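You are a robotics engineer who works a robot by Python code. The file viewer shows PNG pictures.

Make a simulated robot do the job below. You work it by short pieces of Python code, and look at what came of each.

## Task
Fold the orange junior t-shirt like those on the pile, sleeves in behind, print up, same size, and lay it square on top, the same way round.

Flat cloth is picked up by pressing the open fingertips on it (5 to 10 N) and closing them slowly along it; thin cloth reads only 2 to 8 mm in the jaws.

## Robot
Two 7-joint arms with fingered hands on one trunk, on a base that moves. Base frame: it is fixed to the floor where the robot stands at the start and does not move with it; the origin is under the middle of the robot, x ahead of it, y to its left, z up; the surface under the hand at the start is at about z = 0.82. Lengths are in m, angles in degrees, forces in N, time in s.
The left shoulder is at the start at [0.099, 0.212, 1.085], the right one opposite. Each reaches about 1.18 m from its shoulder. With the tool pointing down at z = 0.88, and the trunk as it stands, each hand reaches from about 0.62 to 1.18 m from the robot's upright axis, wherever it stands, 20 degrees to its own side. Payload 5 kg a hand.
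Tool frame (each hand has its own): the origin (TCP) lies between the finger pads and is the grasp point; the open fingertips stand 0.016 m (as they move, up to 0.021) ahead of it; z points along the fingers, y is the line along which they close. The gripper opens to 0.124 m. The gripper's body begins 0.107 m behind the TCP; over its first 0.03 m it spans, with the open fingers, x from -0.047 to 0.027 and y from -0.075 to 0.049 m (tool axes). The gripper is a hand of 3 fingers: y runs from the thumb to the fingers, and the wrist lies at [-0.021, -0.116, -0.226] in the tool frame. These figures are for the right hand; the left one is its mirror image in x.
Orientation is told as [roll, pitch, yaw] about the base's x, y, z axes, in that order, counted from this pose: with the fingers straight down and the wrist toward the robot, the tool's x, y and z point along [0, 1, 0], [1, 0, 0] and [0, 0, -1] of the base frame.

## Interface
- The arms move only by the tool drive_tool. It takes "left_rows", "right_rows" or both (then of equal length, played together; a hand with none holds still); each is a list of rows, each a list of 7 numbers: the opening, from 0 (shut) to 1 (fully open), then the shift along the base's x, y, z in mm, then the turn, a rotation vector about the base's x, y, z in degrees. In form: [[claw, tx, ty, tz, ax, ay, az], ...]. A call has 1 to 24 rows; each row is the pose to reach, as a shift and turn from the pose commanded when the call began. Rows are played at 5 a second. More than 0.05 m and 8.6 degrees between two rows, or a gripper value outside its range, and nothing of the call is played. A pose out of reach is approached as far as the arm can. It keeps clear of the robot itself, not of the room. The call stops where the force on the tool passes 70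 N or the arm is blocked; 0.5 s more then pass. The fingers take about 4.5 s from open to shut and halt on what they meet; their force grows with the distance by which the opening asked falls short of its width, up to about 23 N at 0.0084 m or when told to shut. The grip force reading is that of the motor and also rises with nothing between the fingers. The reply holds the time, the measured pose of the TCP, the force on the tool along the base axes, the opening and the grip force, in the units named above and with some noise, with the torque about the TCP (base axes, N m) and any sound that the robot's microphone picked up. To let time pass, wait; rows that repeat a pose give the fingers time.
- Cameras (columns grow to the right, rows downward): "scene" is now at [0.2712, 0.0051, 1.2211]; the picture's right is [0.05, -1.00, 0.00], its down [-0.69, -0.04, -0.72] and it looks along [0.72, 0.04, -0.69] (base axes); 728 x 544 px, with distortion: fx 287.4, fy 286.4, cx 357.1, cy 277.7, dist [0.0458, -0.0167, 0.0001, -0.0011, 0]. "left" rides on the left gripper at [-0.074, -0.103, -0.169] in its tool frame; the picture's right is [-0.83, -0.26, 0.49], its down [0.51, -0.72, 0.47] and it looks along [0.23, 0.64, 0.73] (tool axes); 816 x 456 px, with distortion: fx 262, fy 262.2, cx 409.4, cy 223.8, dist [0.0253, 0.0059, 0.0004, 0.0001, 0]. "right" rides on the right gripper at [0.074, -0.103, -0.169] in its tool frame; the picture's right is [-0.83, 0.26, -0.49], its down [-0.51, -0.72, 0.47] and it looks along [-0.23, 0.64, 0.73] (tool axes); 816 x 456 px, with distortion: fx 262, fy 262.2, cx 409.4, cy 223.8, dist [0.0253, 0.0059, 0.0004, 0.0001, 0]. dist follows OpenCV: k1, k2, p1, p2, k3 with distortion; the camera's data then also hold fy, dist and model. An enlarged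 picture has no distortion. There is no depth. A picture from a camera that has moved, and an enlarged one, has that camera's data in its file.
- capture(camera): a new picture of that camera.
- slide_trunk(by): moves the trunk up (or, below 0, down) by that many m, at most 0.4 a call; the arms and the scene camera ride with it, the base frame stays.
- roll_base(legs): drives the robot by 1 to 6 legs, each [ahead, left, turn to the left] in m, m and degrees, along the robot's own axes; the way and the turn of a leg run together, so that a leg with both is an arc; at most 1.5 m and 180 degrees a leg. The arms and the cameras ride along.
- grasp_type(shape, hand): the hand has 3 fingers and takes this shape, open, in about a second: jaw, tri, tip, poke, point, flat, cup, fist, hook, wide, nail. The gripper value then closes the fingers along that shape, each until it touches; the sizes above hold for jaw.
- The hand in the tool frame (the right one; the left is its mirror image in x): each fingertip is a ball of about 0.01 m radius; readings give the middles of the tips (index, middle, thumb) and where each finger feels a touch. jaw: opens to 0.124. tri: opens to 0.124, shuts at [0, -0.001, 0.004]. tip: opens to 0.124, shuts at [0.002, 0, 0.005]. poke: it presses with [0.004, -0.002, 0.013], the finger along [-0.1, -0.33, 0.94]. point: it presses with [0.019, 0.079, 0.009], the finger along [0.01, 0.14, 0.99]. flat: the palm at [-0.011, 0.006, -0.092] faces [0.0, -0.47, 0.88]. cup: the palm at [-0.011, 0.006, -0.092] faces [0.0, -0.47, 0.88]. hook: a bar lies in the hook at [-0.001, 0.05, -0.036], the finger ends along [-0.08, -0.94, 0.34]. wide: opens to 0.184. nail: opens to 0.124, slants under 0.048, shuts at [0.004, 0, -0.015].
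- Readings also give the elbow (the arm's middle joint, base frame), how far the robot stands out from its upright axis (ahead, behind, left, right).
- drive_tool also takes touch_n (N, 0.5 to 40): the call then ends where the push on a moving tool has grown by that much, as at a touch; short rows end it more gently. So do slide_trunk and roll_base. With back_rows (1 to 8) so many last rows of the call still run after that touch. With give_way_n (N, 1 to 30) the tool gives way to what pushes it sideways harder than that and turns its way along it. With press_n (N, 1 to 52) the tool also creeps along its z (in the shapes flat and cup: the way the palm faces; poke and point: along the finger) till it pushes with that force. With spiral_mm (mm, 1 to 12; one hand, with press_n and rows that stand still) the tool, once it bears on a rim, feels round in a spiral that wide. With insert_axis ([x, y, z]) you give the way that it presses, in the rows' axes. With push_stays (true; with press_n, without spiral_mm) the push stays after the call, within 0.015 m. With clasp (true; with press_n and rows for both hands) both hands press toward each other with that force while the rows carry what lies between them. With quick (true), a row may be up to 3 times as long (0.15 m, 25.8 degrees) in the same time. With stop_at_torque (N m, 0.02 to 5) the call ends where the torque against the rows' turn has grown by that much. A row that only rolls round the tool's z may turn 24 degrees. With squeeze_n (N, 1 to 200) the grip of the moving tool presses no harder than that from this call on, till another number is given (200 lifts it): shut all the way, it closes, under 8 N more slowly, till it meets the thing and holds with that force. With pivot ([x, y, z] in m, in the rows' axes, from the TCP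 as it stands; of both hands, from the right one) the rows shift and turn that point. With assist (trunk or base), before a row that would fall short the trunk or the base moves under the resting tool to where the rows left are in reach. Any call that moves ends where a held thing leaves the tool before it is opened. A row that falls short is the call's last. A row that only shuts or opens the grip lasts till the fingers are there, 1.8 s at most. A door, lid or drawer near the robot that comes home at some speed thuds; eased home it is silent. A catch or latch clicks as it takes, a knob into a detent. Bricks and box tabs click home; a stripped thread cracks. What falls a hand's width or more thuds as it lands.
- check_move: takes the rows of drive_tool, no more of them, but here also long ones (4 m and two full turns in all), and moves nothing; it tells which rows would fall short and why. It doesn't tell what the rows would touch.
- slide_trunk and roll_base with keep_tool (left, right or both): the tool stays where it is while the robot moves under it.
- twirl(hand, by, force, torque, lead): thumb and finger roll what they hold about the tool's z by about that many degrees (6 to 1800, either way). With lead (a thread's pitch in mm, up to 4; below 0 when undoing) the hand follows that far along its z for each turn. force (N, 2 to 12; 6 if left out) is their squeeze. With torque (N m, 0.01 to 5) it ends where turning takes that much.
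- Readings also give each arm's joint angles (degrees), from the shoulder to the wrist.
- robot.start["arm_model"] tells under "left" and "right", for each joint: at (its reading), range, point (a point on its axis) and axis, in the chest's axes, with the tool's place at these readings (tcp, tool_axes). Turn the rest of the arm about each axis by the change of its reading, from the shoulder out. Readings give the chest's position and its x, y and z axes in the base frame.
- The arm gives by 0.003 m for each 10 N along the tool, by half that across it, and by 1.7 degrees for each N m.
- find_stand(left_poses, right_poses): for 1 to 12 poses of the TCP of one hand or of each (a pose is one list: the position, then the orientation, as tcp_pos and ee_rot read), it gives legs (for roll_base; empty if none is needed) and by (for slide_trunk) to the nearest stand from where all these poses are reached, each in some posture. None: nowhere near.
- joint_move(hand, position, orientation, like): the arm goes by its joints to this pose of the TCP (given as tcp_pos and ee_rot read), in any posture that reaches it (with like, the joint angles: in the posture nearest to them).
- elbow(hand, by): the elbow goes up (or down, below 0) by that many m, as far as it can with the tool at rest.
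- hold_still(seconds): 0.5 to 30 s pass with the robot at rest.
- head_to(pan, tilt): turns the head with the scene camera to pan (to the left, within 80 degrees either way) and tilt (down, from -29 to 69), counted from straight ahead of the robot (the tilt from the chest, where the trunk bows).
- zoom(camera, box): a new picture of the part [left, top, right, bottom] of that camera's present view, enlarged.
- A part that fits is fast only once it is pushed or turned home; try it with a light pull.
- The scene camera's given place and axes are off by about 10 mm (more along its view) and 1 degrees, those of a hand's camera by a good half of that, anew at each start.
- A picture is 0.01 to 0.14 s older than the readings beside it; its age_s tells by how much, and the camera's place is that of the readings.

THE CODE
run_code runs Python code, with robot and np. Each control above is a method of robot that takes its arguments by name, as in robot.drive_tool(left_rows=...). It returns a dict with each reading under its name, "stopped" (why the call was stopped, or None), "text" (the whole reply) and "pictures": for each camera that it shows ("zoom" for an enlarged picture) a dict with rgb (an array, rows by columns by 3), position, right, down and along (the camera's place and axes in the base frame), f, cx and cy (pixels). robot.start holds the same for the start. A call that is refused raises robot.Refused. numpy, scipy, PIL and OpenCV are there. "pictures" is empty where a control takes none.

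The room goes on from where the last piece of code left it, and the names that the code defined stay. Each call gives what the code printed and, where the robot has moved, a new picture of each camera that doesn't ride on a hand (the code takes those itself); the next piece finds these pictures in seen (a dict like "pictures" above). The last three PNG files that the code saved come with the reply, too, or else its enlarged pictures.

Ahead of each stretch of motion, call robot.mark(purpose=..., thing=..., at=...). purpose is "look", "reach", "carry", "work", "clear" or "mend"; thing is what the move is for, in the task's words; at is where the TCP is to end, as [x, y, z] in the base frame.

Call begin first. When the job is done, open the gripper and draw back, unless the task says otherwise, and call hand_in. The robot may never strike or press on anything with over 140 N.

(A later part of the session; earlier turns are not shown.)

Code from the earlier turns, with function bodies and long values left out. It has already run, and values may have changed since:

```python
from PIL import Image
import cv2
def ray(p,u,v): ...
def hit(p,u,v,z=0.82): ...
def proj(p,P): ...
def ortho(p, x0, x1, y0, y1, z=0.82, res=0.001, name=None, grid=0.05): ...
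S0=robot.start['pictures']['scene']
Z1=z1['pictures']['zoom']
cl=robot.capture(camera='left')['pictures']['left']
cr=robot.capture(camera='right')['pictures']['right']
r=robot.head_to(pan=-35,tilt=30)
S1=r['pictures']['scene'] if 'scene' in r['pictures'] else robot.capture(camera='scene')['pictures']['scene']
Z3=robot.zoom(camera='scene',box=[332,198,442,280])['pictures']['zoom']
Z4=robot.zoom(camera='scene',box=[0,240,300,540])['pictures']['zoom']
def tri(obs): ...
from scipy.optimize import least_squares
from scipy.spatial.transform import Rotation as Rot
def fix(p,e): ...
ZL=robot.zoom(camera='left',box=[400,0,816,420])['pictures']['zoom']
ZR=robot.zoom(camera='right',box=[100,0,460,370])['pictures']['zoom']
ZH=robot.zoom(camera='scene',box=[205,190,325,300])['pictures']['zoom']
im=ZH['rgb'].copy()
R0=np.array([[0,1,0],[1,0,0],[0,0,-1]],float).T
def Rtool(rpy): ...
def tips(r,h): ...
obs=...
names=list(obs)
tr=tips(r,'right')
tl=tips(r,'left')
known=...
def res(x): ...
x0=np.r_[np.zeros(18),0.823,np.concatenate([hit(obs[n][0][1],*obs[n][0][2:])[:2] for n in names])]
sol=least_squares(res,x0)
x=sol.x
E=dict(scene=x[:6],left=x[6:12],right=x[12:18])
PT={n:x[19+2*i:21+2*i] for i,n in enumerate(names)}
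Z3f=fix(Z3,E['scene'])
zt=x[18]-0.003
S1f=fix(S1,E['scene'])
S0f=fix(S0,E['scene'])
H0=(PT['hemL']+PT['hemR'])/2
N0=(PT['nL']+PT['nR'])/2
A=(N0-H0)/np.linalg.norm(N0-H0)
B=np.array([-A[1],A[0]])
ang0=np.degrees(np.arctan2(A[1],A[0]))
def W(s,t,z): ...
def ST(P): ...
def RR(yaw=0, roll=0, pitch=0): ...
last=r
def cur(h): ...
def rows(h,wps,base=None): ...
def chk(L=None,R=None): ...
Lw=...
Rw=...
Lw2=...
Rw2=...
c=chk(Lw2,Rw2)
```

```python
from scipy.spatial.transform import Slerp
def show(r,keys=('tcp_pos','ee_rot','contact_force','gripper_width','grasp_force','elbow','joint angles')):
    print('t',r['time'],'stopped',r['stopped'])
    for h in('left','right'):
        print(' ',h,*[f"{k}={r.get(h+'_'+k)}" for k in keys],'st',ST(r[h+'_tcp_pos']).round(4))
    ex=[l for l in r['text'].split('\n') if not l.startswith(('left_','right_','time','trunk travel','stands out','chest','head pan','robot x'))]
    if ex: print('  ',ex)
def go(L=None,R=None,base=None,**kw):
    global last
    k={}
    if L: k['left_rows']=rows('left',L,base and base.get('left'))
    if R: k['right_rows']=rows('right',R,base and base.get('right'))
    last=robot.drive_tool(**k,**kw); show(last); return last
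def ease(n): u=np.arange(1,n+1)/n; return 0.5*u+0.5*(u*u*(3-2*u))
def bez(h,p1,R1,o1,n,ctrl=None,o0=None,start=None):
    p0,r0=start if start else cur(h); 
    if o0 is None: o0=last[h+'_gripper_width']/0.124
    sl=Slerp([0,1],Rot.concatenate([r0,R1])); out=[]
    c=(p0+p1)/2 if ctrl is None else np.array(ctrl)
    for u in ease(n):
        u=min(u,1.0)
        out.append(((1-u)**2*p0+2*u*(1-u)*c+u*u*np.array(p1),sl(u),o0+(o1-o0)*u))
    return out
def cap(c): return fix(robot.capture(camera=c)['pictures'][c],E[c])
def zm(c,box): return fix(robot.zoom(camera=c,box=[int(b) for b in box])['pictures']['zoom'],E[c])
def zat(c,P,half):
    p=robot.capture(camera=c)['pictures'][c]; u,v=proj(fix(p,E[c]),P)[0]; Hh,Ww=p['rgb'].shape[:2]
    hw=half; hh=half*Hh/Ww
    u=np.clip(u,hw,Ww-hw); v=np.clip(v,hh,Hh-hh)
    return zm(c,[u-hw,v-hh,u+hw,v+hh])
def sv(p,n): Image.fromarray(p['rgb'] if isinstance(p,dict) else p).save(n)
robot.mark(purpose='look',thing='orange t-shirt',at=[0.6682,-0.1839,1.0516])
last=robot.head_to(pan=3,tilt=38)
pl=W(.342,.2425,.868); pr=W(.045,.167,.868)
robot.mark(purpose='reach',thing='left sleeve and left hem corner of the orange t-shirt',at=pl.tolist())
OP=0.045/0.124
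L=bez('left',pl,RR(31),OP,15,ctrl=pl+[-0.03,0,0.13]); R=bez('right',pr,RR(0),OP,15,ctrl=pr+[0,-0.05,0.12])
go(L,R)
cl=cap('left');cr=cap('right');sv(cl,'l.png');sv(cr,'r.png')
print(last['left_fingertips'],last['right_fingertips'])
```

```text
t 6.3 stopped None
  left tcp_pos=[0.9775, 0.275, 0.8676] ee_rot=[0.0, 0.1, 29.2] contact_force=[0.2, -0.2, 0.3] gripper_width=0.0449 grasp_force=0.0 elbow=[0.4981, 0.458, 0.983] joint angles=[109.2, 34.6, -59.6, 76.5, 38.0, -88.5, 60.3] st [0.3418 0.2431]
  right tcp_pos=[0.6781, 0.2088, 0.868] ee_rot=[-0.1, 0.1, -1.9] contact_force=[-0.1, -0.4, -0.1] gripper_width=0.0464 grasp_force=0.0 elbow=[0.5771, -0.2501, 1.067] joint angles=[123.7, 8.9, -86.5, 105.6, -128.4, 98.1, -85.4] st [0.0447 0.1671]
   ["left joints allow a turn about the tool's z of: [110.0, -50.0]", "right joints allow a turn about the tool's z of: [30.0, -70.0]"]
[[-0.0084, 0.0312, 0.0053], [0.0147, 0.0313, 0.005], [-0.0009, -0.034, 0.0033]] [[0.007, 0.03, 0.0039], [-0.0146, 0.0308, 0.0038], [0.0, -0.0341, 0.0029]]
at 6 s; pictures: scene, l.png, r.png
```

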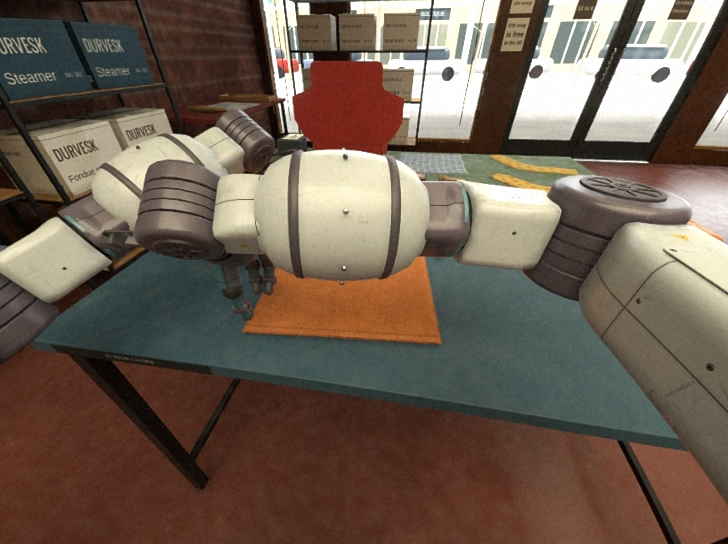

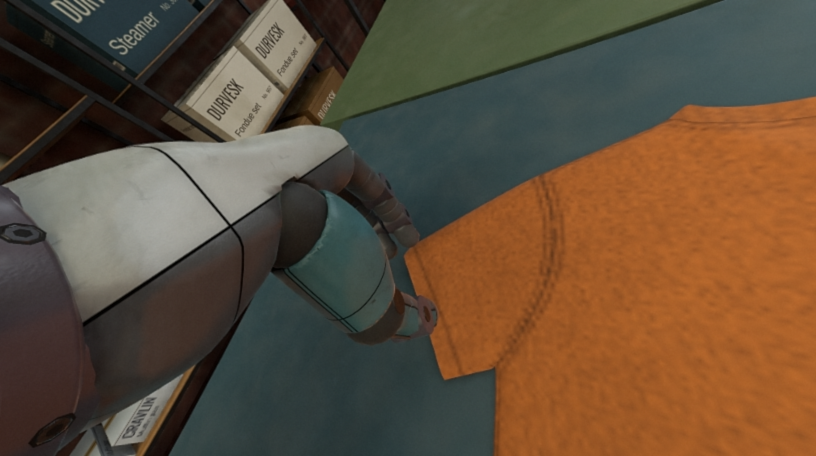

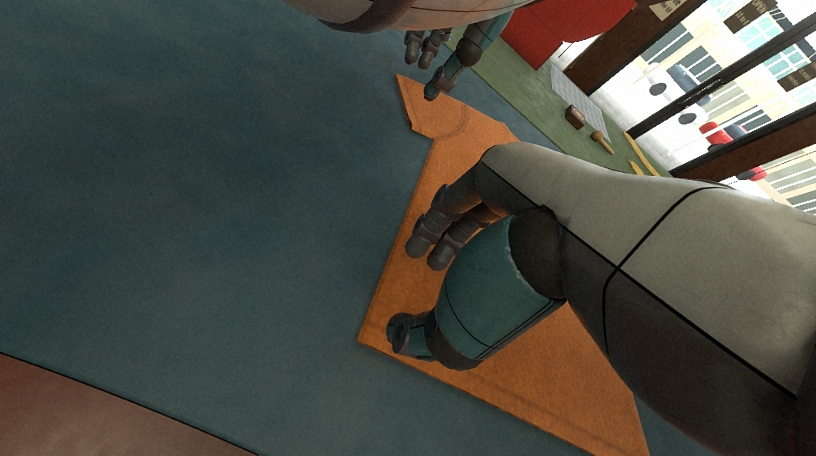

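```python
for n,(u,v) in dict(cLlo=(444,380),cLhi=(404,254),pitL=(495,369),nL=(687,105)).items(): print(n,ST(hit(cl,u,v,.824)).round(4),ST(PT[n]).round(4))
for n,(u,v) in dict(hemL=(358,342),cLlo=(411,129),cLhi=(396,74),pitL=(433,139)).items(): print(n,ST(hit(cr,u,v,.824)).round(4),ST(PT[n]).round(4))
def marktips(p,hs=('left','right'),r=None):
    im=p['rgb'].copy()
    for h in hs:
        for P in tips(r or last,h):
            d=(P-p['position'])@p['along']
            if d>0.03:
                uv=proj(p,P)[0]; cv2.circle(im,tuple(int(a) for a in uv),int(0.01*p['f']/d),(0,255,0),1)
    return im
a=zat('left',W(.342,.2425,.84),110); b=zat('right',W(.045,.167,.84),130)
sv(marktips(a),'l.png');sv(marktips(b),'r.png')
```

```text
cLlo [0.2769 0.2234] [0.2801 0.221 ]
cLhi [0.3781 0.2856] [0.3795 0.2827]
pitL [0.292  0.1868] [0.2913 0.184 ]
nL [0.501  0.0593] [0.5007 0.0573]
hemL [-0.0005  0.1811] [0.0007 0.1817]
cLlo [0.2788 0.2193] [0.2801 0.221 ]
cLhi [0.3799 0.2795] [0.3795 0.2827]
pitL [0.2913 0.1842] [0.2913 0.184 ]
at 6 s; pictures: l.png, r.png
```

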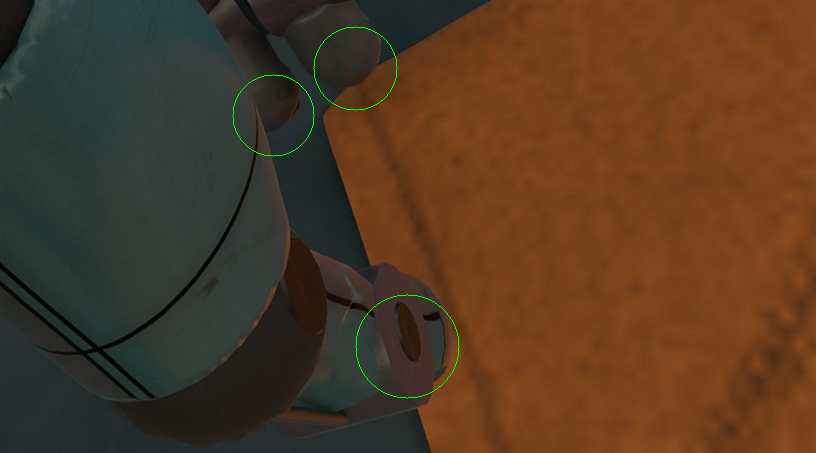

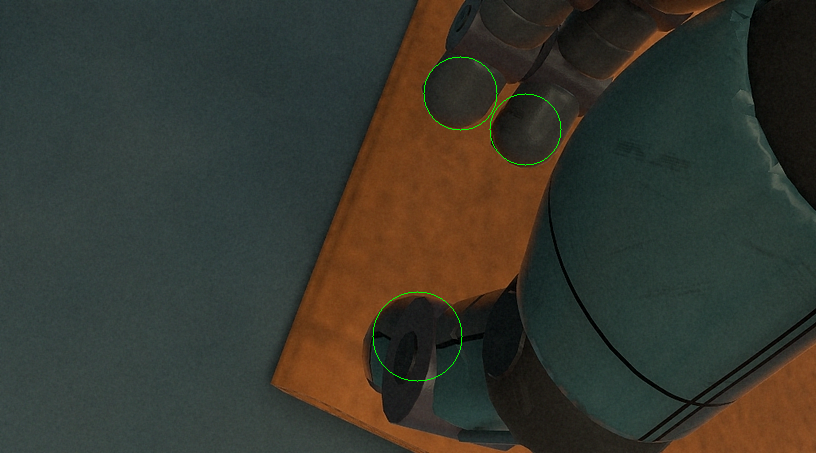

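```python
pl=W(.342,.2425,.843); pr=W(.045,.167,.843)
robot.mark(purpose='reach',thing='left sleeve and left hem corner of the orange t-shirt',at=pl.tolist())
go(bez('left',pl,RR(31),OP,3,o0=OP),bez('right',pr,RR(0),OP,3,o0=OP))
go([(cur('left')[0],cur('left')[1],OP)]*5,[(cur('right')[0],cur('right')[1],OP)]*5,press_n=6)
print(last['text'])
```

```text
t 7.4 stopped None
  left tcp_pos=[0.9781, 0.274, 0.8429] ee_rot=[0.0, 0.1, 29.1] contact_force=[0.1, 0.1, 0.4] gripper_width=0.0449 grasp_force=0.1 elbow=[0.4949, 0.4569, 0.9699] joint angles=[107.4, 34.4, -59.7, 76.3, 37.0, -87.0, 60.9] st [0.3424 0.2421]
  right tcp_pos=[0.6783, 0.2089, 0.8429] ee_rot=[0.0, 0.1, -1.9] contact_force=[0.1, 0.1, -0.2] gripper_width=0.046 grasp_force=0.1 elbow=[0.5758, -0.2511, 1.054] joint angles=[122.3, 9.0, -88.2, 105.6, -130.2, 96.8, -84.6] st [0.0449 0.1672]
   ["left joints allow a turn about the tool's z of: [110.0, -50.0]", "right joints allow a turn about the tool's z of: [30.0, -70.0]"]
t 8.8 stopped None
  left tcp_pos=[0.9778, 0.2737, 0.8347] ee_rot=[0.0, -0.1, 29.2] contact_force=[-0.3, -0.3, 4.5] gripper_width=0.0454 grasp_force=0.0 elbow=[0.4941, 0.456, 0.9661] joint angles=[106.7, 34.4, -59.7, 76.2, 36.5, -86.3, 61.1] st [0.3421 0.2418]
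  right tcp_pos=[0.6778, 0.2088, 0.8396] ee_rot=[0.0, 0.0, -2.0] contact_force=[0.7, 0.4, 5.9] gripper_width=0.0439 grasp_force=0.1 elbow=[0.5758, -0.2509, 1.052] joint angles=[122.0, 9.0, -88.5, 105.5, -130.5, 96.6, -84.5] st [0.0444 0.1671]
   ["left joints allow a turn about the tool's z of: [110.0, -50.0]", "right joints allow a turn about the tool's z of: [30.0, -70.0]"]
time: 8.8
left_tcp_pos: [0.9778, 0.2737, 0.8347]
left_ee_rot: [0.0, -0.1, 29.2]
left_contact_force: [-0.3, -0.3, 4.5]
left_mean force: [0.03, 0.01, 1.31]
left_ft_torque: [0.02, 0.01, 0.0]
left_gripper_width: 0.0454
left_grasp_force: 0.0
left_shape: jaw
left_fingertips: [[-0.008, 0.032, 0.0049], [0.0158, 0.032, 0.004], [-0.0009, -0.034, 0.0033]]
left_joint angles: [106.7, 34.4, -59.7, 76.2, 36.5, -86.3, 61.1]
left_elbow: [0.4941, 0.456, 0.9661]
right_tcp_pos: [0.6778, 0.2088, 0.8396]
right_ee_rot: [0.0, 0.0, -2.0]
right_contact_force: [0.7, 0.4, 5.9]
right_mean force: [0.39, -0.08, 3.56]
right_ft_torque: [-0.05, -0.08, -0.01]
right_gripper_width: 0.0439
right_grasp_force: 0.1
right_shape: jaw
right_fingertips: [[0.009, 0.0324, 0.005], [-0.0143, 0.0318, 0.0059], [-0.0002, -0.0335, 0.0038]]
right_joint angles: [122.0, 9.0, -88.5, 105.5, -130.5, 96.6, -84.5]
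right_elbow: [0.5758, -0.2509, 1.052]
left joints allow a turn about the tool's z of: [110.0, -50.0]
right joints allow a turn about the tool's z of: [30.0, -70.0]
trunk travel left (down, up): [-0.274, 0.29]
robot x, y, heading: [0.0049, 0.0026, 0.0]
stands out: [1.05, 0.3, 0.55, 0.31]
chest position: [0.0818, -0.0003, 1.0975]
chest axes: [[0.8077, 0.0002, -0.5896], [0.0, 1.0, 0.0003], [0.5896, -0.0002, 0.8077]]
head pan, tilt: [3.0, 38.1]
at 9 s; pictures: scene
```

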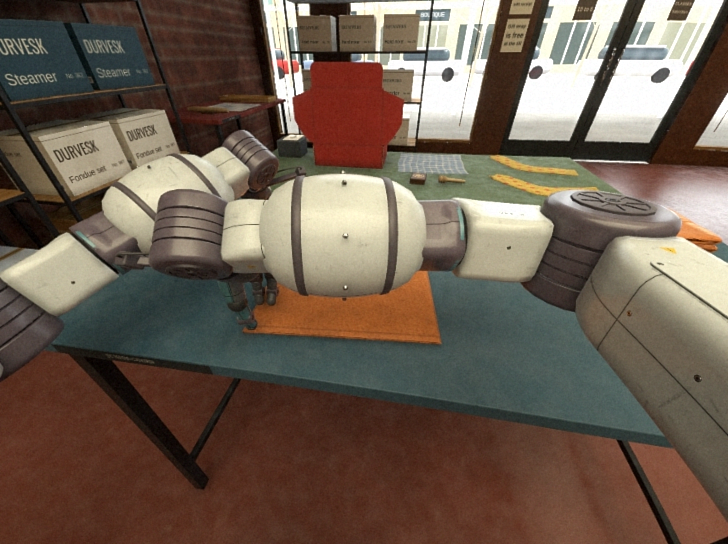

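```python
robot.mark(purpose='work',thing='pinch the left sleeve and left hem corner',at=W(.342,.2425,.835).tolist())
def pinch(o0,dl=(0,0),dr=(0,0),n=10,press=6.5,hands=('left','right'),pre=2,post=2):
    global last
    k={}
    for h,d in (('left',dl),('right',dr)):
        if h not in hands: continue
        us=[0]*pre+list(np.arange(1,n+1)/n)+[1]*post
        k[h+'_rows']=[[float(o0*(1-u)),float(d[0]*u*1000),float(d[1]*u*1000),0,0,0,0] for u in us]
    last=robot.drive_tool(**k,press_n=press); show(last); print(last['left_fingertips'],last['right_fingertips'])
pinch(OP,dr=A*0.015)
a=zat('left',W(.342,.2425,.83),150); b=zat('right',W(.055,.167,.83),170); c=zat('scene',W(.055,.15,.83),60)
sv(a,'l.png');sv(b,'r.png');sv(c,'s.png')
```

```text
t 12.1 stopped None
  left tcp_pos=[0.9782, 0.2729, 0.8336] ee_rot=[-0.3, -0.4, 29.1] contact_force=[-0.5, -1.5, 7.2] gripper_width=0.0069 grasp_force=23.3 elbow=[0.493, 0.4569, 0.9638] joint angles=[106.5, 34.5, -59.6, 76.5, 36.2, -86.0, 61.3] st [0.3425 0.241 ]
  right tcp_pos=[0.6921, 0.2084, 0.8375] ee_rot=[0.1, -0.2, -1.9] contact_force=[-0.1, -0.4, 6.7] gripper_width=0.005 grasp_force=23.0 elbow=[0.5759, -0.2521, 1.052] joint angles=[122.0, 9.1, -88.7, 103.8, -130.8, 95.1, -85.8] st [0.0587 0.1672]
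   ["left joints allow a turn about the tool's z of: [110.0, -50.0]", "right joints allow a turn about the tool's z of: [20.0, -70.0]"]
[[-0.0068, 0.0126, 0.0043], [0.0147, 0.0068, 0.0016], [-0.001, -0.0049, 0.0001]] [[0.0089, 0.0067, 0.0035], [-0.0143, 0.0087, 0.0023], [-0.0002, -0.0038, 0.0001]]
at 12 s; pictures: scene, l.png, r.png, s.png
```

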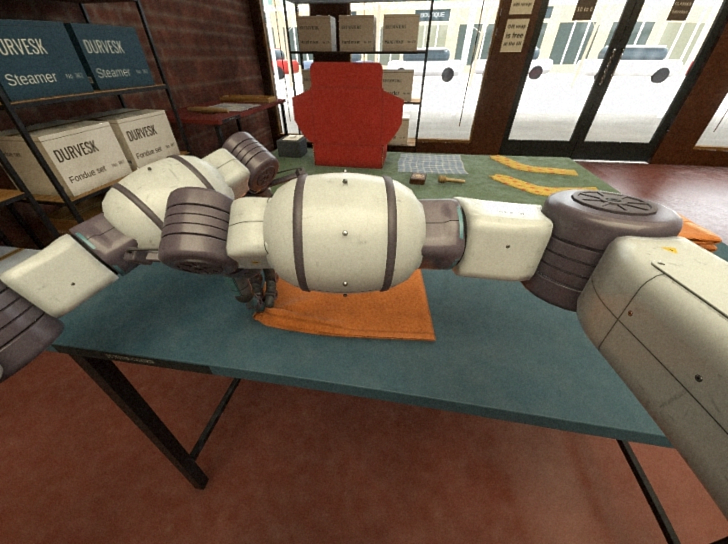

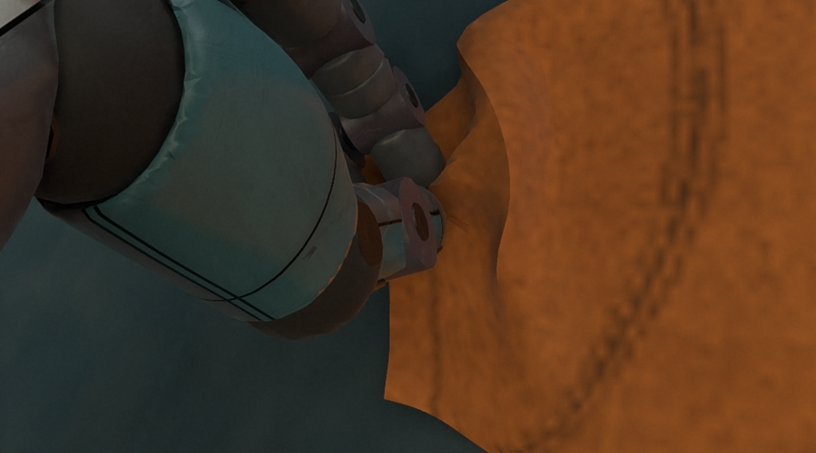

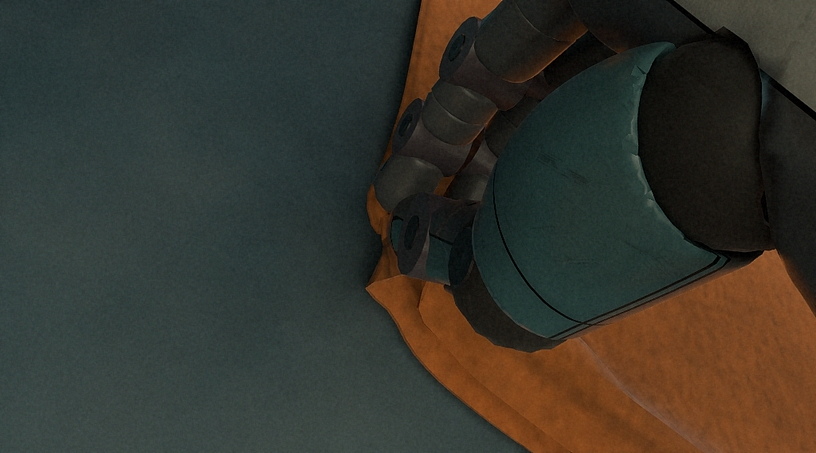

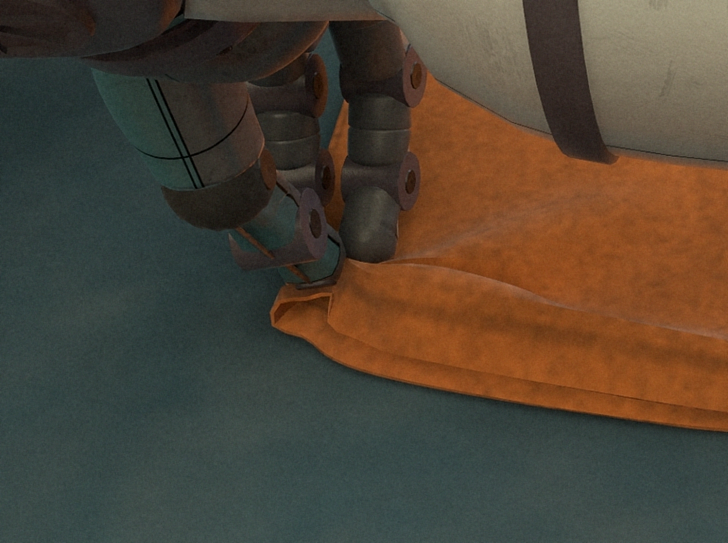

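```python
def orthoST(p,s0=-0.08,s1=0.58,t0=-0.35,t1=0.35,z=0.824,res=0.001,grid=0.05,outline=True):
    ss=np.arange(s1,s0,-res); ts=np.arange(t1,t0,-res)
    S,T=np.meshgrid(ss,ts,indexing='ij')
    P=np.c_[H0+S.ravel()[:,None]*A+T.ravel()[:,None]*B,np.full(S.size,z)]
    uv=proj(p,P).reshape(S.shape+(2,)).astype(np.float32)
    D=P-p['position']; dz=D@p['along']
    uv[((dz<0.02)|(dz/np.linalg.norm(D,axis=1)<0.42)).reshape(S.shape)]=-10
    im=cv2.remap(np.ascontiguousarray(p['rgb']),uv[...,0],uv[...,1],cv2.INTER_CUBIC)
    px=lambda s,t:(int(round((t1-t)/res)),int(round((s1-s)/res)))
    ov=im.copy()
    if grid:
        for g in np.arange(np.ceil(s0/grid)*grid,s1,grid): cv2.line(ov,px(g,t0),px(g,t1),(255,255,255),1)
        for g in np.arange(np.ceil(t0/grid)*grid,t1,grid): cv2.line(ov,px(s0,g),px(s1,g),(255,255,255),1)
    if outline:
        pts=[px(*ST(PT[n])) for n in('hemL','pitL','cLlo','cLhi','nL','nR','cRhi','cRlo','pitR','hemR')]
        cv2.polylines(ov,[np.array(pts)],True,(0,255,0),1)
        for t in(-TF,TF): cv2.line(ov,px(s0,t),px(s1,t),(0,255,255),1)
    im=cv2.addWeighted(ov,.35,im,.65,0)
    if grid:
        for g in np.arange(np.ceil(s0/grid)*grid,s1,grid): cv2.putText(im,'%.2f'%g,(2,px(g,0)[1]-2),0,0.38,(255,255,0),1)
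        for g in np.arange(np.ceil(t0/grid)*grid,t1,grid): cv2.putText(im,'%.2f'%g,(px(0,g)[0]+2,12),0,0.38,(255,255,0),1)
    return im
TF=0.093
def views(**kw):
    global cs,cl,cr
    cs=cap('scene');cl=cap('left');cr=cap('right')
    return np.hstack([orthoST(p,**kw) for p in(cs,cl,cr)])
sv(views(),'o.png'); sv(np.vstack([cl['rgb'],cr['rgb']]),'lr.png')
```

```text
at 12 s; pictures: lr.png
```

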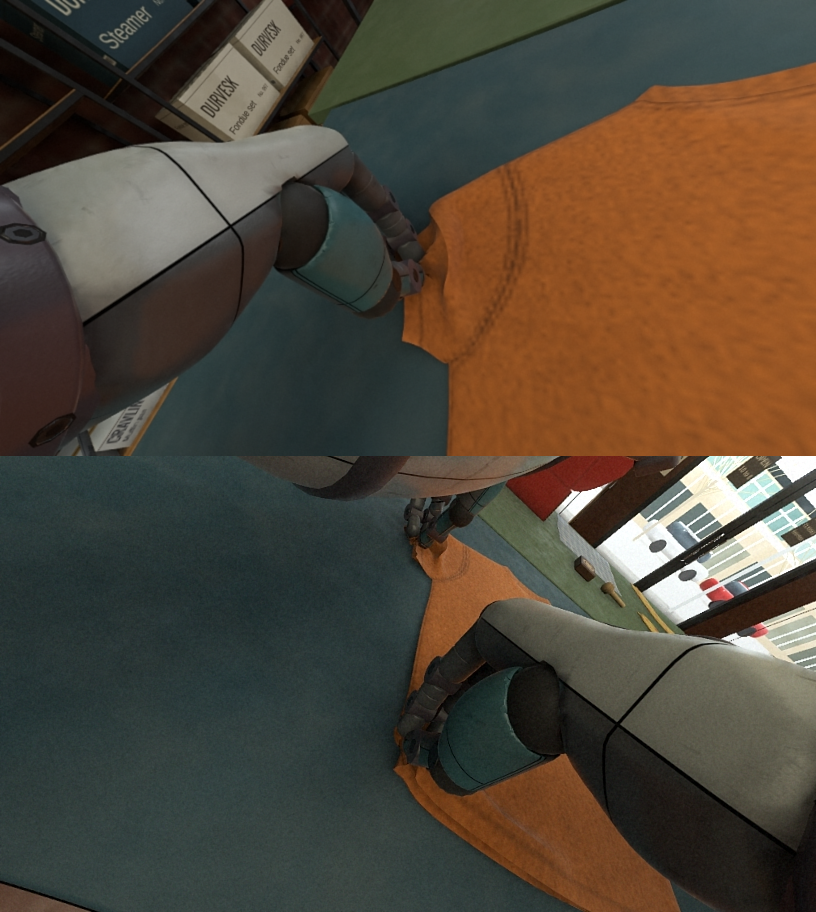

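View /workdir/runs/start0/o.png

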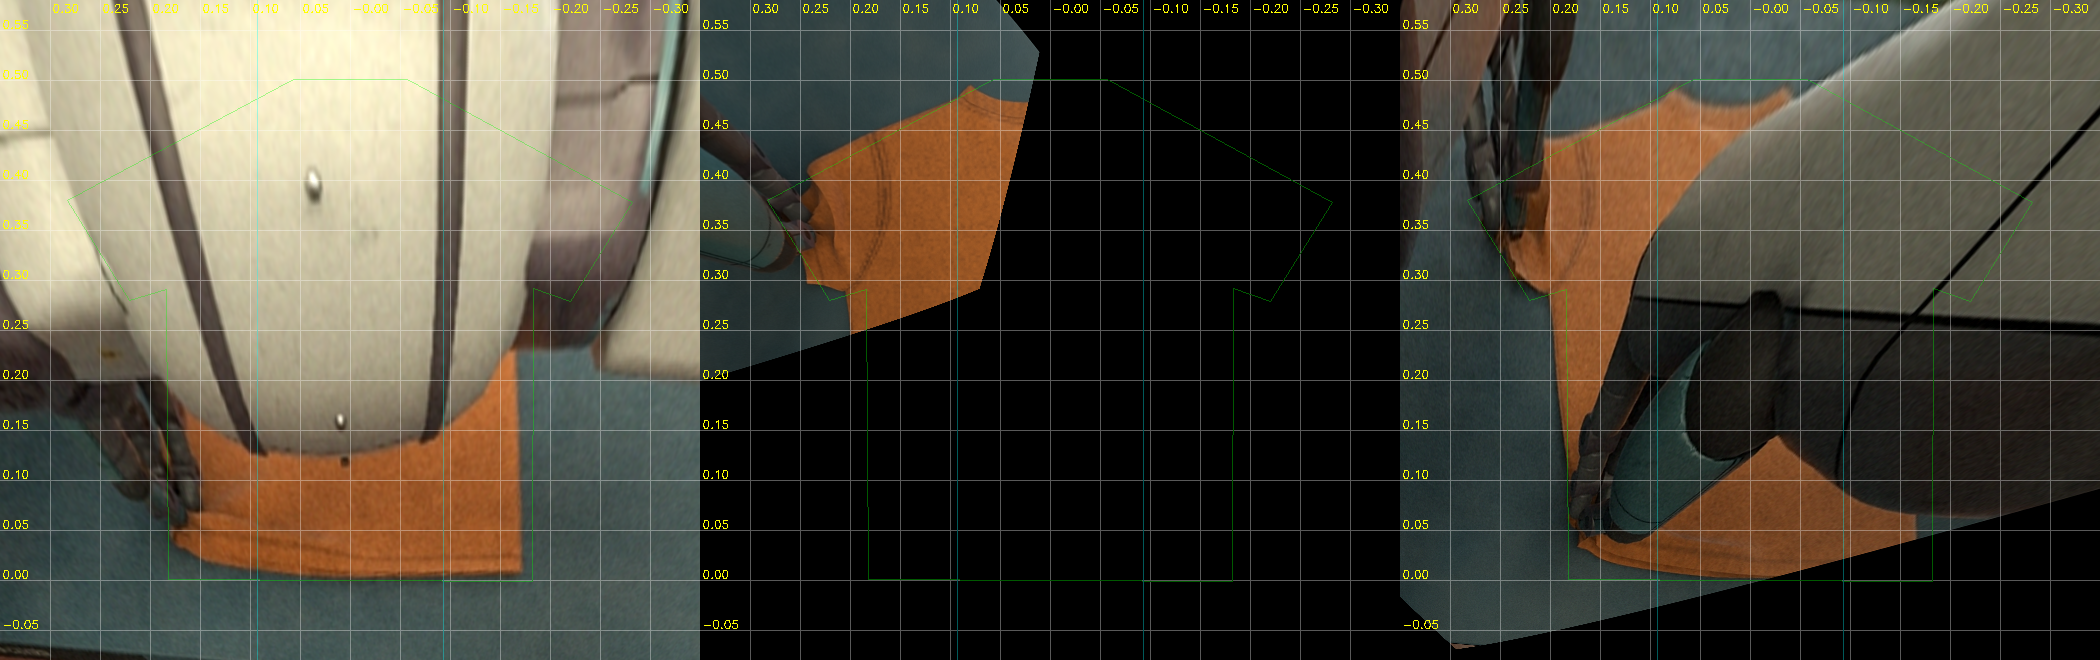

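```python
def arc(s0,t0,z0,s1,t1,z1,h,yaw0,yaw1,roll1,us,roll0=0):
    out=[]
    for u in us:
        ph=np.pi*u; w=(1-np.cos(ph))/2
        out.append((W(s0+(s1-s0)*w,t0+(t1-t0)*w,z0+(z1-z0)*w+h*np.sin(ph)),RR(yaw0+(yaw1-yaw0)*u,roll0+(roll1-roll0)*u),0))
    return out
aL=lambda us:arc(.3425,.241,.8336,.346,-.008,.86,.100,31,-25,38,us)
aR=lambda us:arc(.0587,.1672,.8375,.061,.056,.860,.042,0,0,55,us)
us=np.linspace(0,1,21)[1:]
chk(aL(us),aR(us))
robot.mark(purpose='work',thing='fold the left side and sleeve in',at=aL([1])[0][0].tolist())
go(aL(us[:11]),aR(us[:11]))
sv(cv2.resize(views(),None,fx=.75,fy=.75,interpolation=cv2.INTER_AREA),'o.png'); sv(np.vstack([cl['rgb'],cr['rgb']]),'lr.png'); sv(zat('scene',W(.06,.05,.85),130),'s.png')
```

```text
every row is in reach
left fingertips at the last pose, as now bent (base frame): [[0.982, 0.018, 0.844], [0.986, 0.034, 0.86], [0.968, 0.026, 0.856]]
right fingertips at the last pose, as now bent (base frame): [[0.699, 0.104, 0.862], [0.7, 0.091, 0.842], [0.688, 0.097, 0.856]]
t 14.4 stopped stopped in row 10 (right hand): the held thing left the tool; the commanded pose is now the measured one
  left tcp_pos=[0.9764, 0.1659, 0.9392] ee_rot=[17.7, -1.3, 3.6] contact_force=[0.5, -0.1, 0.7] gripper_width=0.0038 grasp_force=23.2 elbow=[0.54, 0.393, 1.0308] joint angles=[117.4, 26.1, -65.5, 76.0, 37.8, -91.3, 37.2] st [0.3442 0.134 ]
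  right tcp_pos=[0.6933, 0.1592, 0.8851] ee_rot=[24.9, 0.1, -1.8] contact_force=[0.1, -0.4, 0.3] gripper_width=0.0 grasp_force=23.3 elbow=[0.54, -0.386, 1.01] joint angles=[115.8, 25.5, -79.4, 117.1, -134.2, 79.2, -79.2] st [0.0615 0.118 ]
   ["left joints allow a turn about the tool's z of: [100.0, -80.0]", "right joints allow a turn about the tool's z of: [30.0, -70.0]", 'stopped in row 10 (right hand): the held thing left the tool; the commanded pose is now the measured one']
at 15 s; pictures: scene, o.png, lr.png, s.png
```

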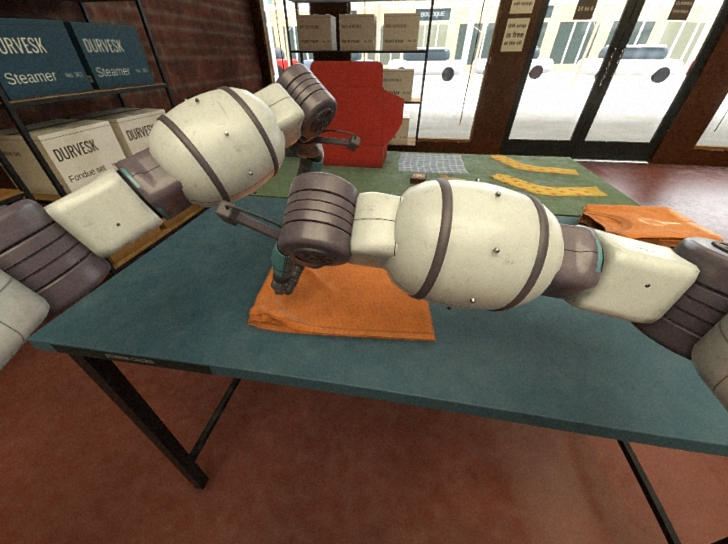

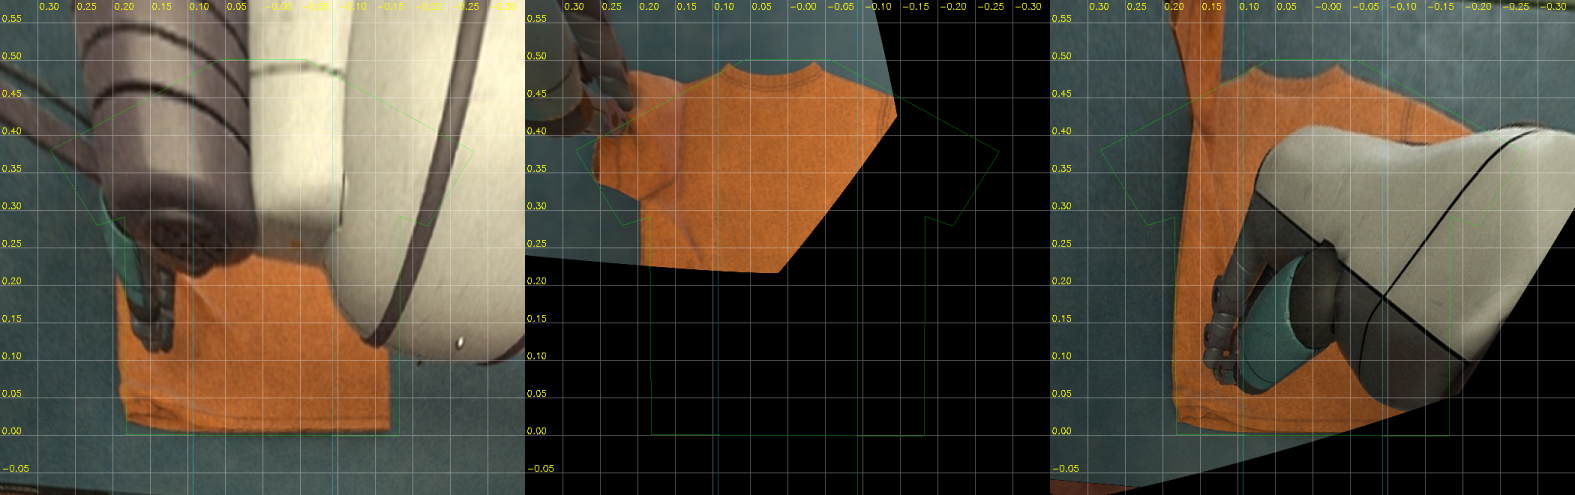

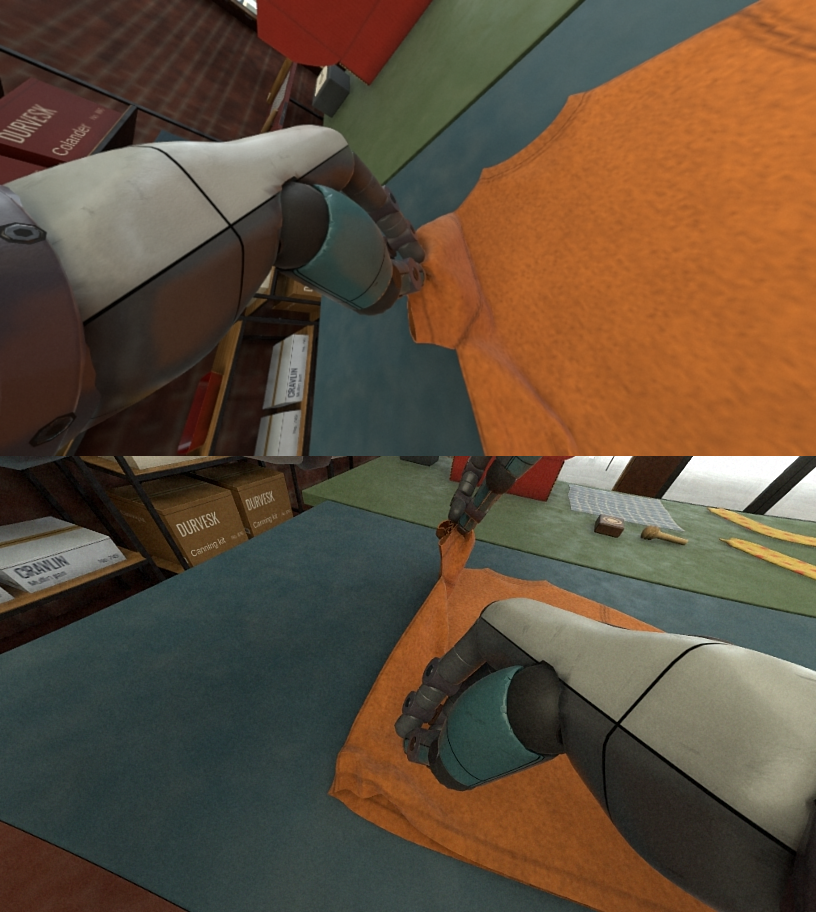

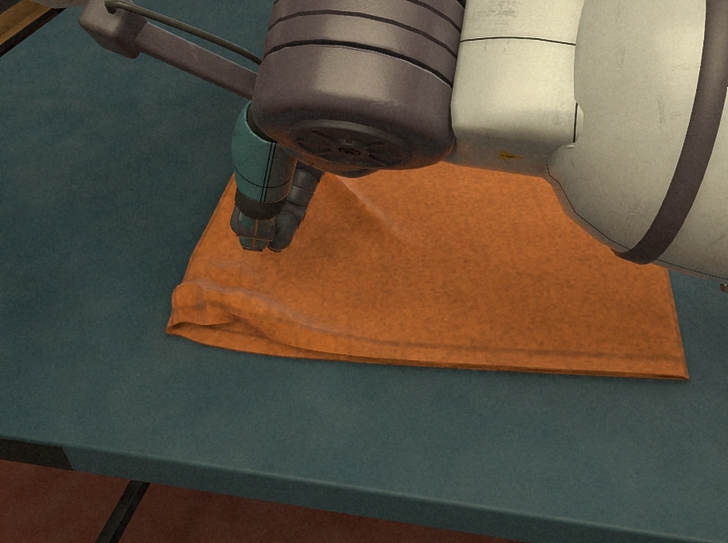

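```python
a=zat('right',W(.04,.16,.83),130); b=zat('scene',W(.04,.14,.83),55); c=zat('right',last['left_tcp_pos'],60); d=zat('left',last['left_tcp_pos'],100)
sv(a,'a.png');sv(b,'b.png');sv(np.vstack([marktips(c),marktips(d)]),'c.png')
print(last['left_fingertips'],last['right_fingertips'])
print(robot.capture(camera='left')['text'])
```

```text
[[-0.0086, 0.0128, 0.0052], [0.015, 0.0048, 0.0009], [-0.0007, -0.0043, 0.0008]] [[0.0095, 0.0067, 0.0045], [-0.0147, 0.0033, 0.0023], [0.0007, -0.0029, 0.0014]]
taken
at 15 s; pictures: a.png, b.png, c.png
```

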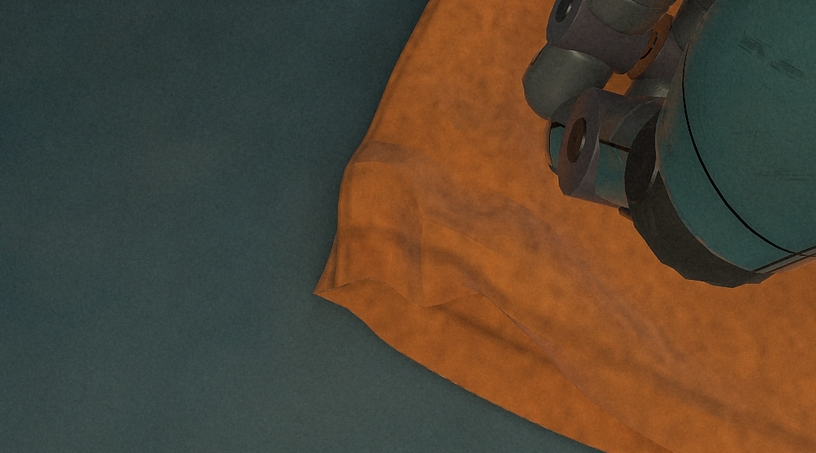

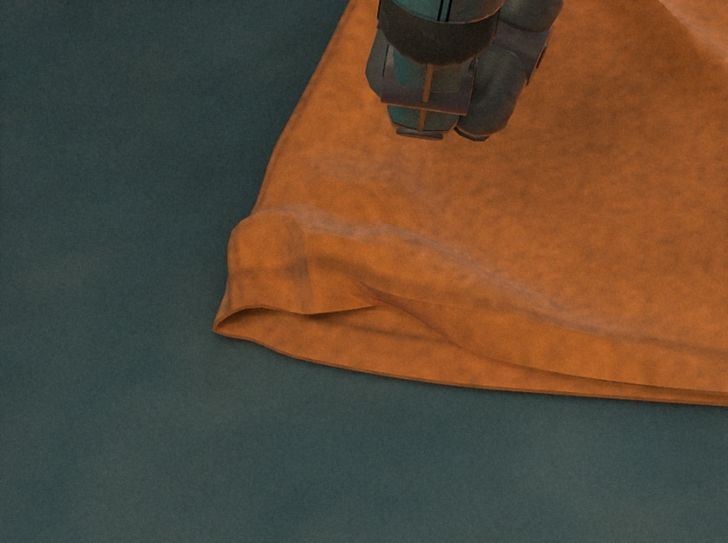

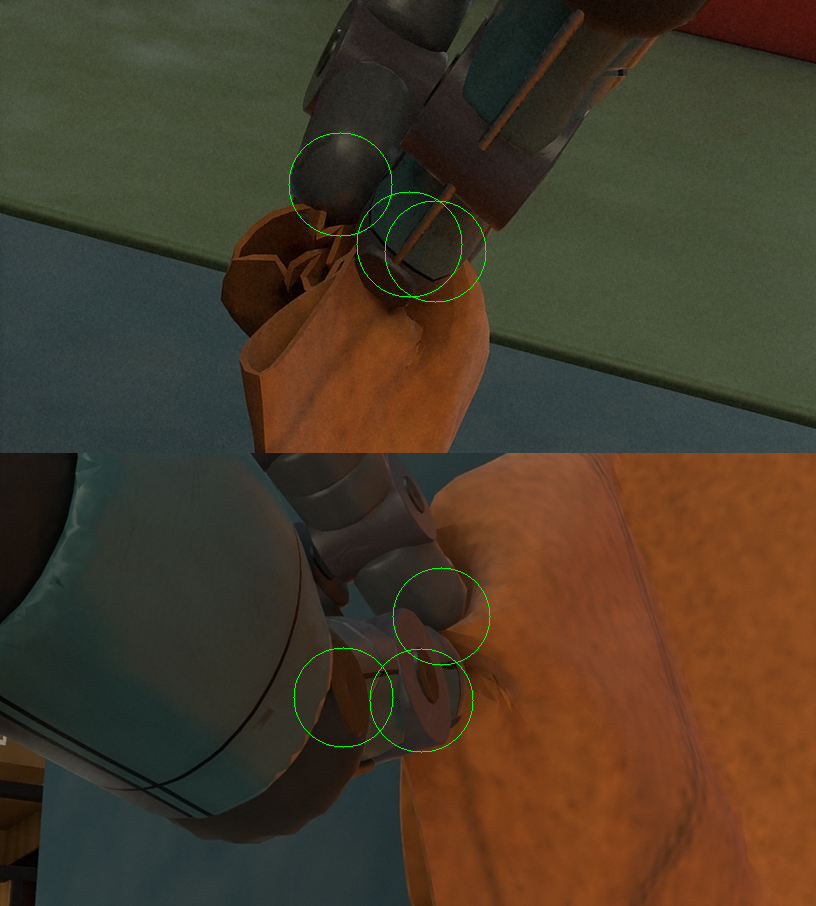

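```python
def T(*o):
    P,e=tri(o); return np.r_[ST(P),P[2]].round(4),e
print('corner',T((a,313,293),(b,212,331)))
print('v1',T((a,421,307),(b,310,315)))
print('v2',T((a,479,291),(b,379,304)))
print('v0',T((a,372,281),(b,258,306)))
print('ridge',T((a,410,155),(b,298,212)))
im=np.hstack([orthoST(p,s0=-0.03,s1=0.2,t0=0.02,t1=0.25,res=0.0004,grid=0.02,z=0.826) for p in (cap('right'),zat('scene',W(.08,.14,.83),90))]); sv(im,'o.png')
```

```text
corner (array([0.0175, 0.1788, 0.8261]), [np.float64(0.0003), np.float64(0.0003)])
v1 (array([0.0209, 0.1495, 0.8318]), [np.float64(0.0009), np.float64(0.0009)])
v2 (array([0.0318, 0.1354, 0.8255]), [np.float64(0.0006), np.float64(0.0006)])
v0 (array([0.0229, 0.1648, 0.8323]), [np.float64(0.0014), np.float64(0.0014)])
ridge (array([0.0593, 0.167 , 0.8343]), [np.float64(0.0001), np.float64(0.0001)])
at 15 s; pictures: o.png
```

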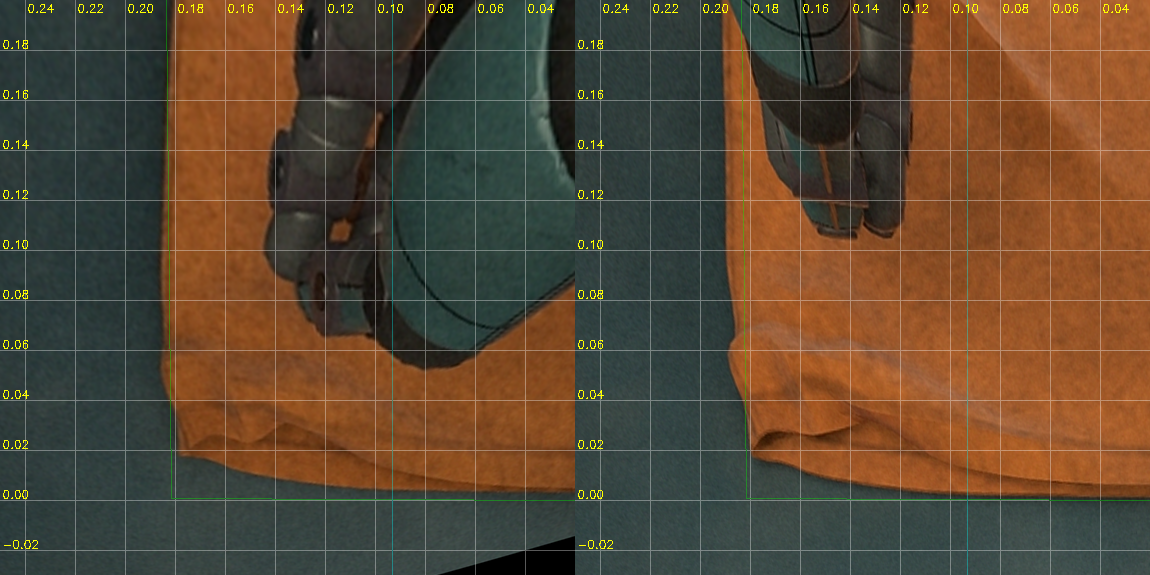

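```python
OP2=0.052/0.124
pr=W(.067,.159,.843)
R=bez('right',pr,RR(-15),OP2,9,ctrl=pr+[0,0,0.055],o0=0.1)
R=[(p,r_,min(OP2,0.1+0.07*i)) for i,(p,r_,o) in enumerate(R)]
c=chk(None,R)
if 'every row is in reach' in c['text']:
    robot.mark(purpose='mend',thing='left hem corner of the orange t-shirt',at=pr.tolist())
    go(None,R)
    last=robot.drive_tool(right_rows=[[OP2,0,0,0,0,0,0]]*4,press_n=7.5); show(last)
    sv(marktips(zat('right',W(.06,.16,.83),130)),'a.png');sv(zat('scene',W(.05,.14,.83),55),'b.png')
```

```text
right hand would fall short: row 7, 8, 9 (row 7: the arm would meet the other arm; short by 0.006 m and 2.0 degrees; the last pose is in reach with the trunk moved by 0.05 m; with assist the robot looks for a place from which the rows are in reach)
right fingertips at the last pose, as now bent (base frame): [[0.71, 0.207, 0.838], [0.7, 0.184, 0.84], [0.696, 0.201, 0.842]]
at 15 s; pictures: scene
```

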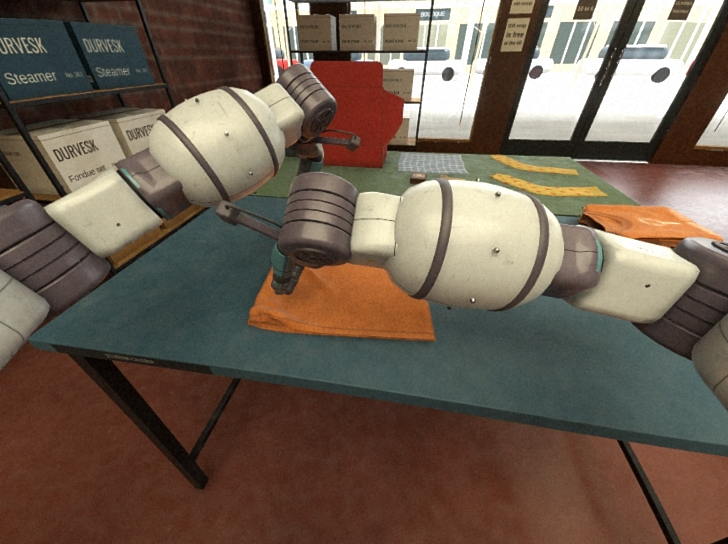

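```python
def mk(yaw,t=.156):
    pr=W(.067,t,.843)
    R=bez('right',pr,RR(yaw),OP2,9,ctrl=pr+[0,0,0.055],o0=0.1)
    return [(p,r_,min(OP2,0.1+0.07*i)) for i,(p,r_,o) in enumerate(R)]
for yaw in(-8,0,10):
    print(yaw); chk(None,mk(yaw)+[(W(.077,.156,.836),RR(yaw),0)])
for yaw in(-15,-8,0):
    print('withL',yaw); L=bez('left',W(.344,.15,.935),RR(8,0),0,9,o0=0); chk(L+L[-1:],mk(yaw)+[(W(.077,.156,.836),RR(yaw),0)])
```

```text
-8
right hand would fall short: row 9, 10 (row 9: the arm would meet the other arm; short by 0.009 m and 2.0 degrees; the last pose is in reach with the trunk moved by 0.05 m; with assist the robot looks for a place from which the rows are in reach)
right fingertips at the last pose, as now bent (base frame): [[0.719, 0.205, 0.831], [0.712, 0.181, 0.833], [0.706, 0.197, 0.835]]
0
every row is in reach
right fingertips at the last pose, as now bent (base frame): [[0.718, 0.206, 0.831], [0.714, 0.182, 0.833], [0.706, 0.197, 0.835]]
10
every row is in reach
right fingertips at the last pose, as now bent (base frame): [[0.717, 0.208, 0.831], [0.717, 0.183, 0.833], [0.706, 0.196, 0.835]]
withL -15
every row is in reach
left fingertips at the last pose, as now bent (base frame): [[0.99, 0.177, 0.93], [0.98, 0.199, 0.934], [0.972, 0.182, 0.934]]
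right fingertips at the last pose, as now bent (base frame): [[0.72, 0.204, 0.831], [0.71, 0.181, 0.833], [0.706, 0.198, 0.835]]
withL -8
every row is in reach
left fingertips at the last pose, as now bent (base frame): [[0.99, 0.177, 0.93], [0.98, 0.199, 0.934], [0.972, 0.182, 0.934]]
right fingertips at the last pose, as now bent (base frame): [[0.719, 0.205, 0.831], [0.712, 0.181, 0.833], [0.706, 0.197, 0.835]]
withL 0
every row is in reach
left fingertips at the last pose, as now bent (base frame): [[0.99, 0.177, 0.93], [0.98, 0.199, 0.934], [0.972, 0.182, 0.934]]
right fingertips at the last pose, as now bent (base frame): [[0.718, 0.206, 0.831], [0.714, 0.182, 0.833], [0.706, 0.197, 0.835]]
at 15 s; pictures: scene
```

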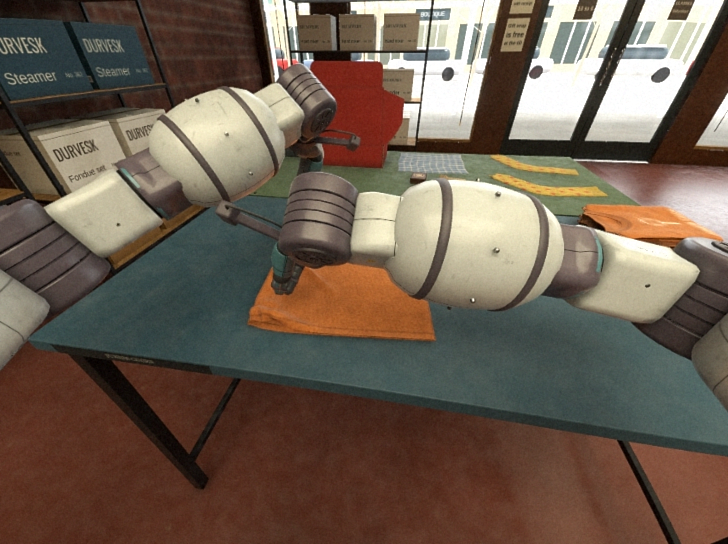

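```python
robot.mark(purpose='mend',thing='left hem corner of the orange t-shirt',at=W(.067,.156,.839).tolist())
go(None,mk(0))
last=robot.drive_tool(right_rows=[[OP2,0,0,0,0,0,0]]*4,press_n=7.5); show(last); print(last['right_fingertips'])
sv(marktips(zat('right',W(.06,.16,.83),130)),'a.png');sv(zat('scene',W(.05,.14,.83),55),'b.png')
```

```text
t 17.1 stopped None
  left tcp_pos=[0.9763, 0.1675, 0.9391] ee_rot=[17.4, -1.3, 3.7] contact_force=[0.3, -0.2, 0.1] gripper_width=0.0038 grasp_force=23.0 elbow=[0.54, 0.393, 1.0308] joint angles=[117.3, 26.1, -65.4, 76.0, 37.9, -91.2, 37.3] st [0.3441 0.1356]
  right tcp_pos=[0.7001, 0.1986, 0.8427] ee_rot=[0.1, 0.0, -1.7] contact_force=[0.3, -0.4, 0.0] gripper_width=0.05 grasp_force=0.1 elbow=[0.5759, -0.262, 1.058] joint angles=[122.8, 10.4, -88.6, 104.0, -130.0, 94.4, -86.7] st [0.067  0.1576]
   ["right joints allow a turn about the tool's z of: [0.0, -70.0]"]
t 18.0 stopped None
  left tcp_pos=[0.9758, 0.1673, 0.9396] ee_rot=[17.4, -1.3, 3.7] contact_force=[0.2, -0.3, 0.1] gripper_width=0.0038 grasp_force=23.1 elbow=[0.54, 0.393, 1.0308] joint angles=[117.3, 26.1, -65.4, 76.0, 37.9, -91.2, 37.3] st [0.3436 0.1354]
  right tcp_pos=[0.7001, 0.1985, 0.8393] ee_rot=[0.2, -0.2, -1.8] contact_force=[0.7, -0.5, 7.7] gripper_width=0.0514 grasp_force=0.2 elbow=[0.575, -0.2629, 1.056] joint angles=[122.6, 10.4, -88.8, 104.0, -130.4, 94.2, -86.4] st [0.067  0.1575]
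   ["right joints allow a turn about the tool's z of: [0.0, -70.0]"]
[[0.0074, 0.035, 0.0049], [-0.0157, 0.0349, 0.0045], [0.0002, -0.0368, 0.0032]]
at 18 s; pictures: scene, a.png, b.png
```

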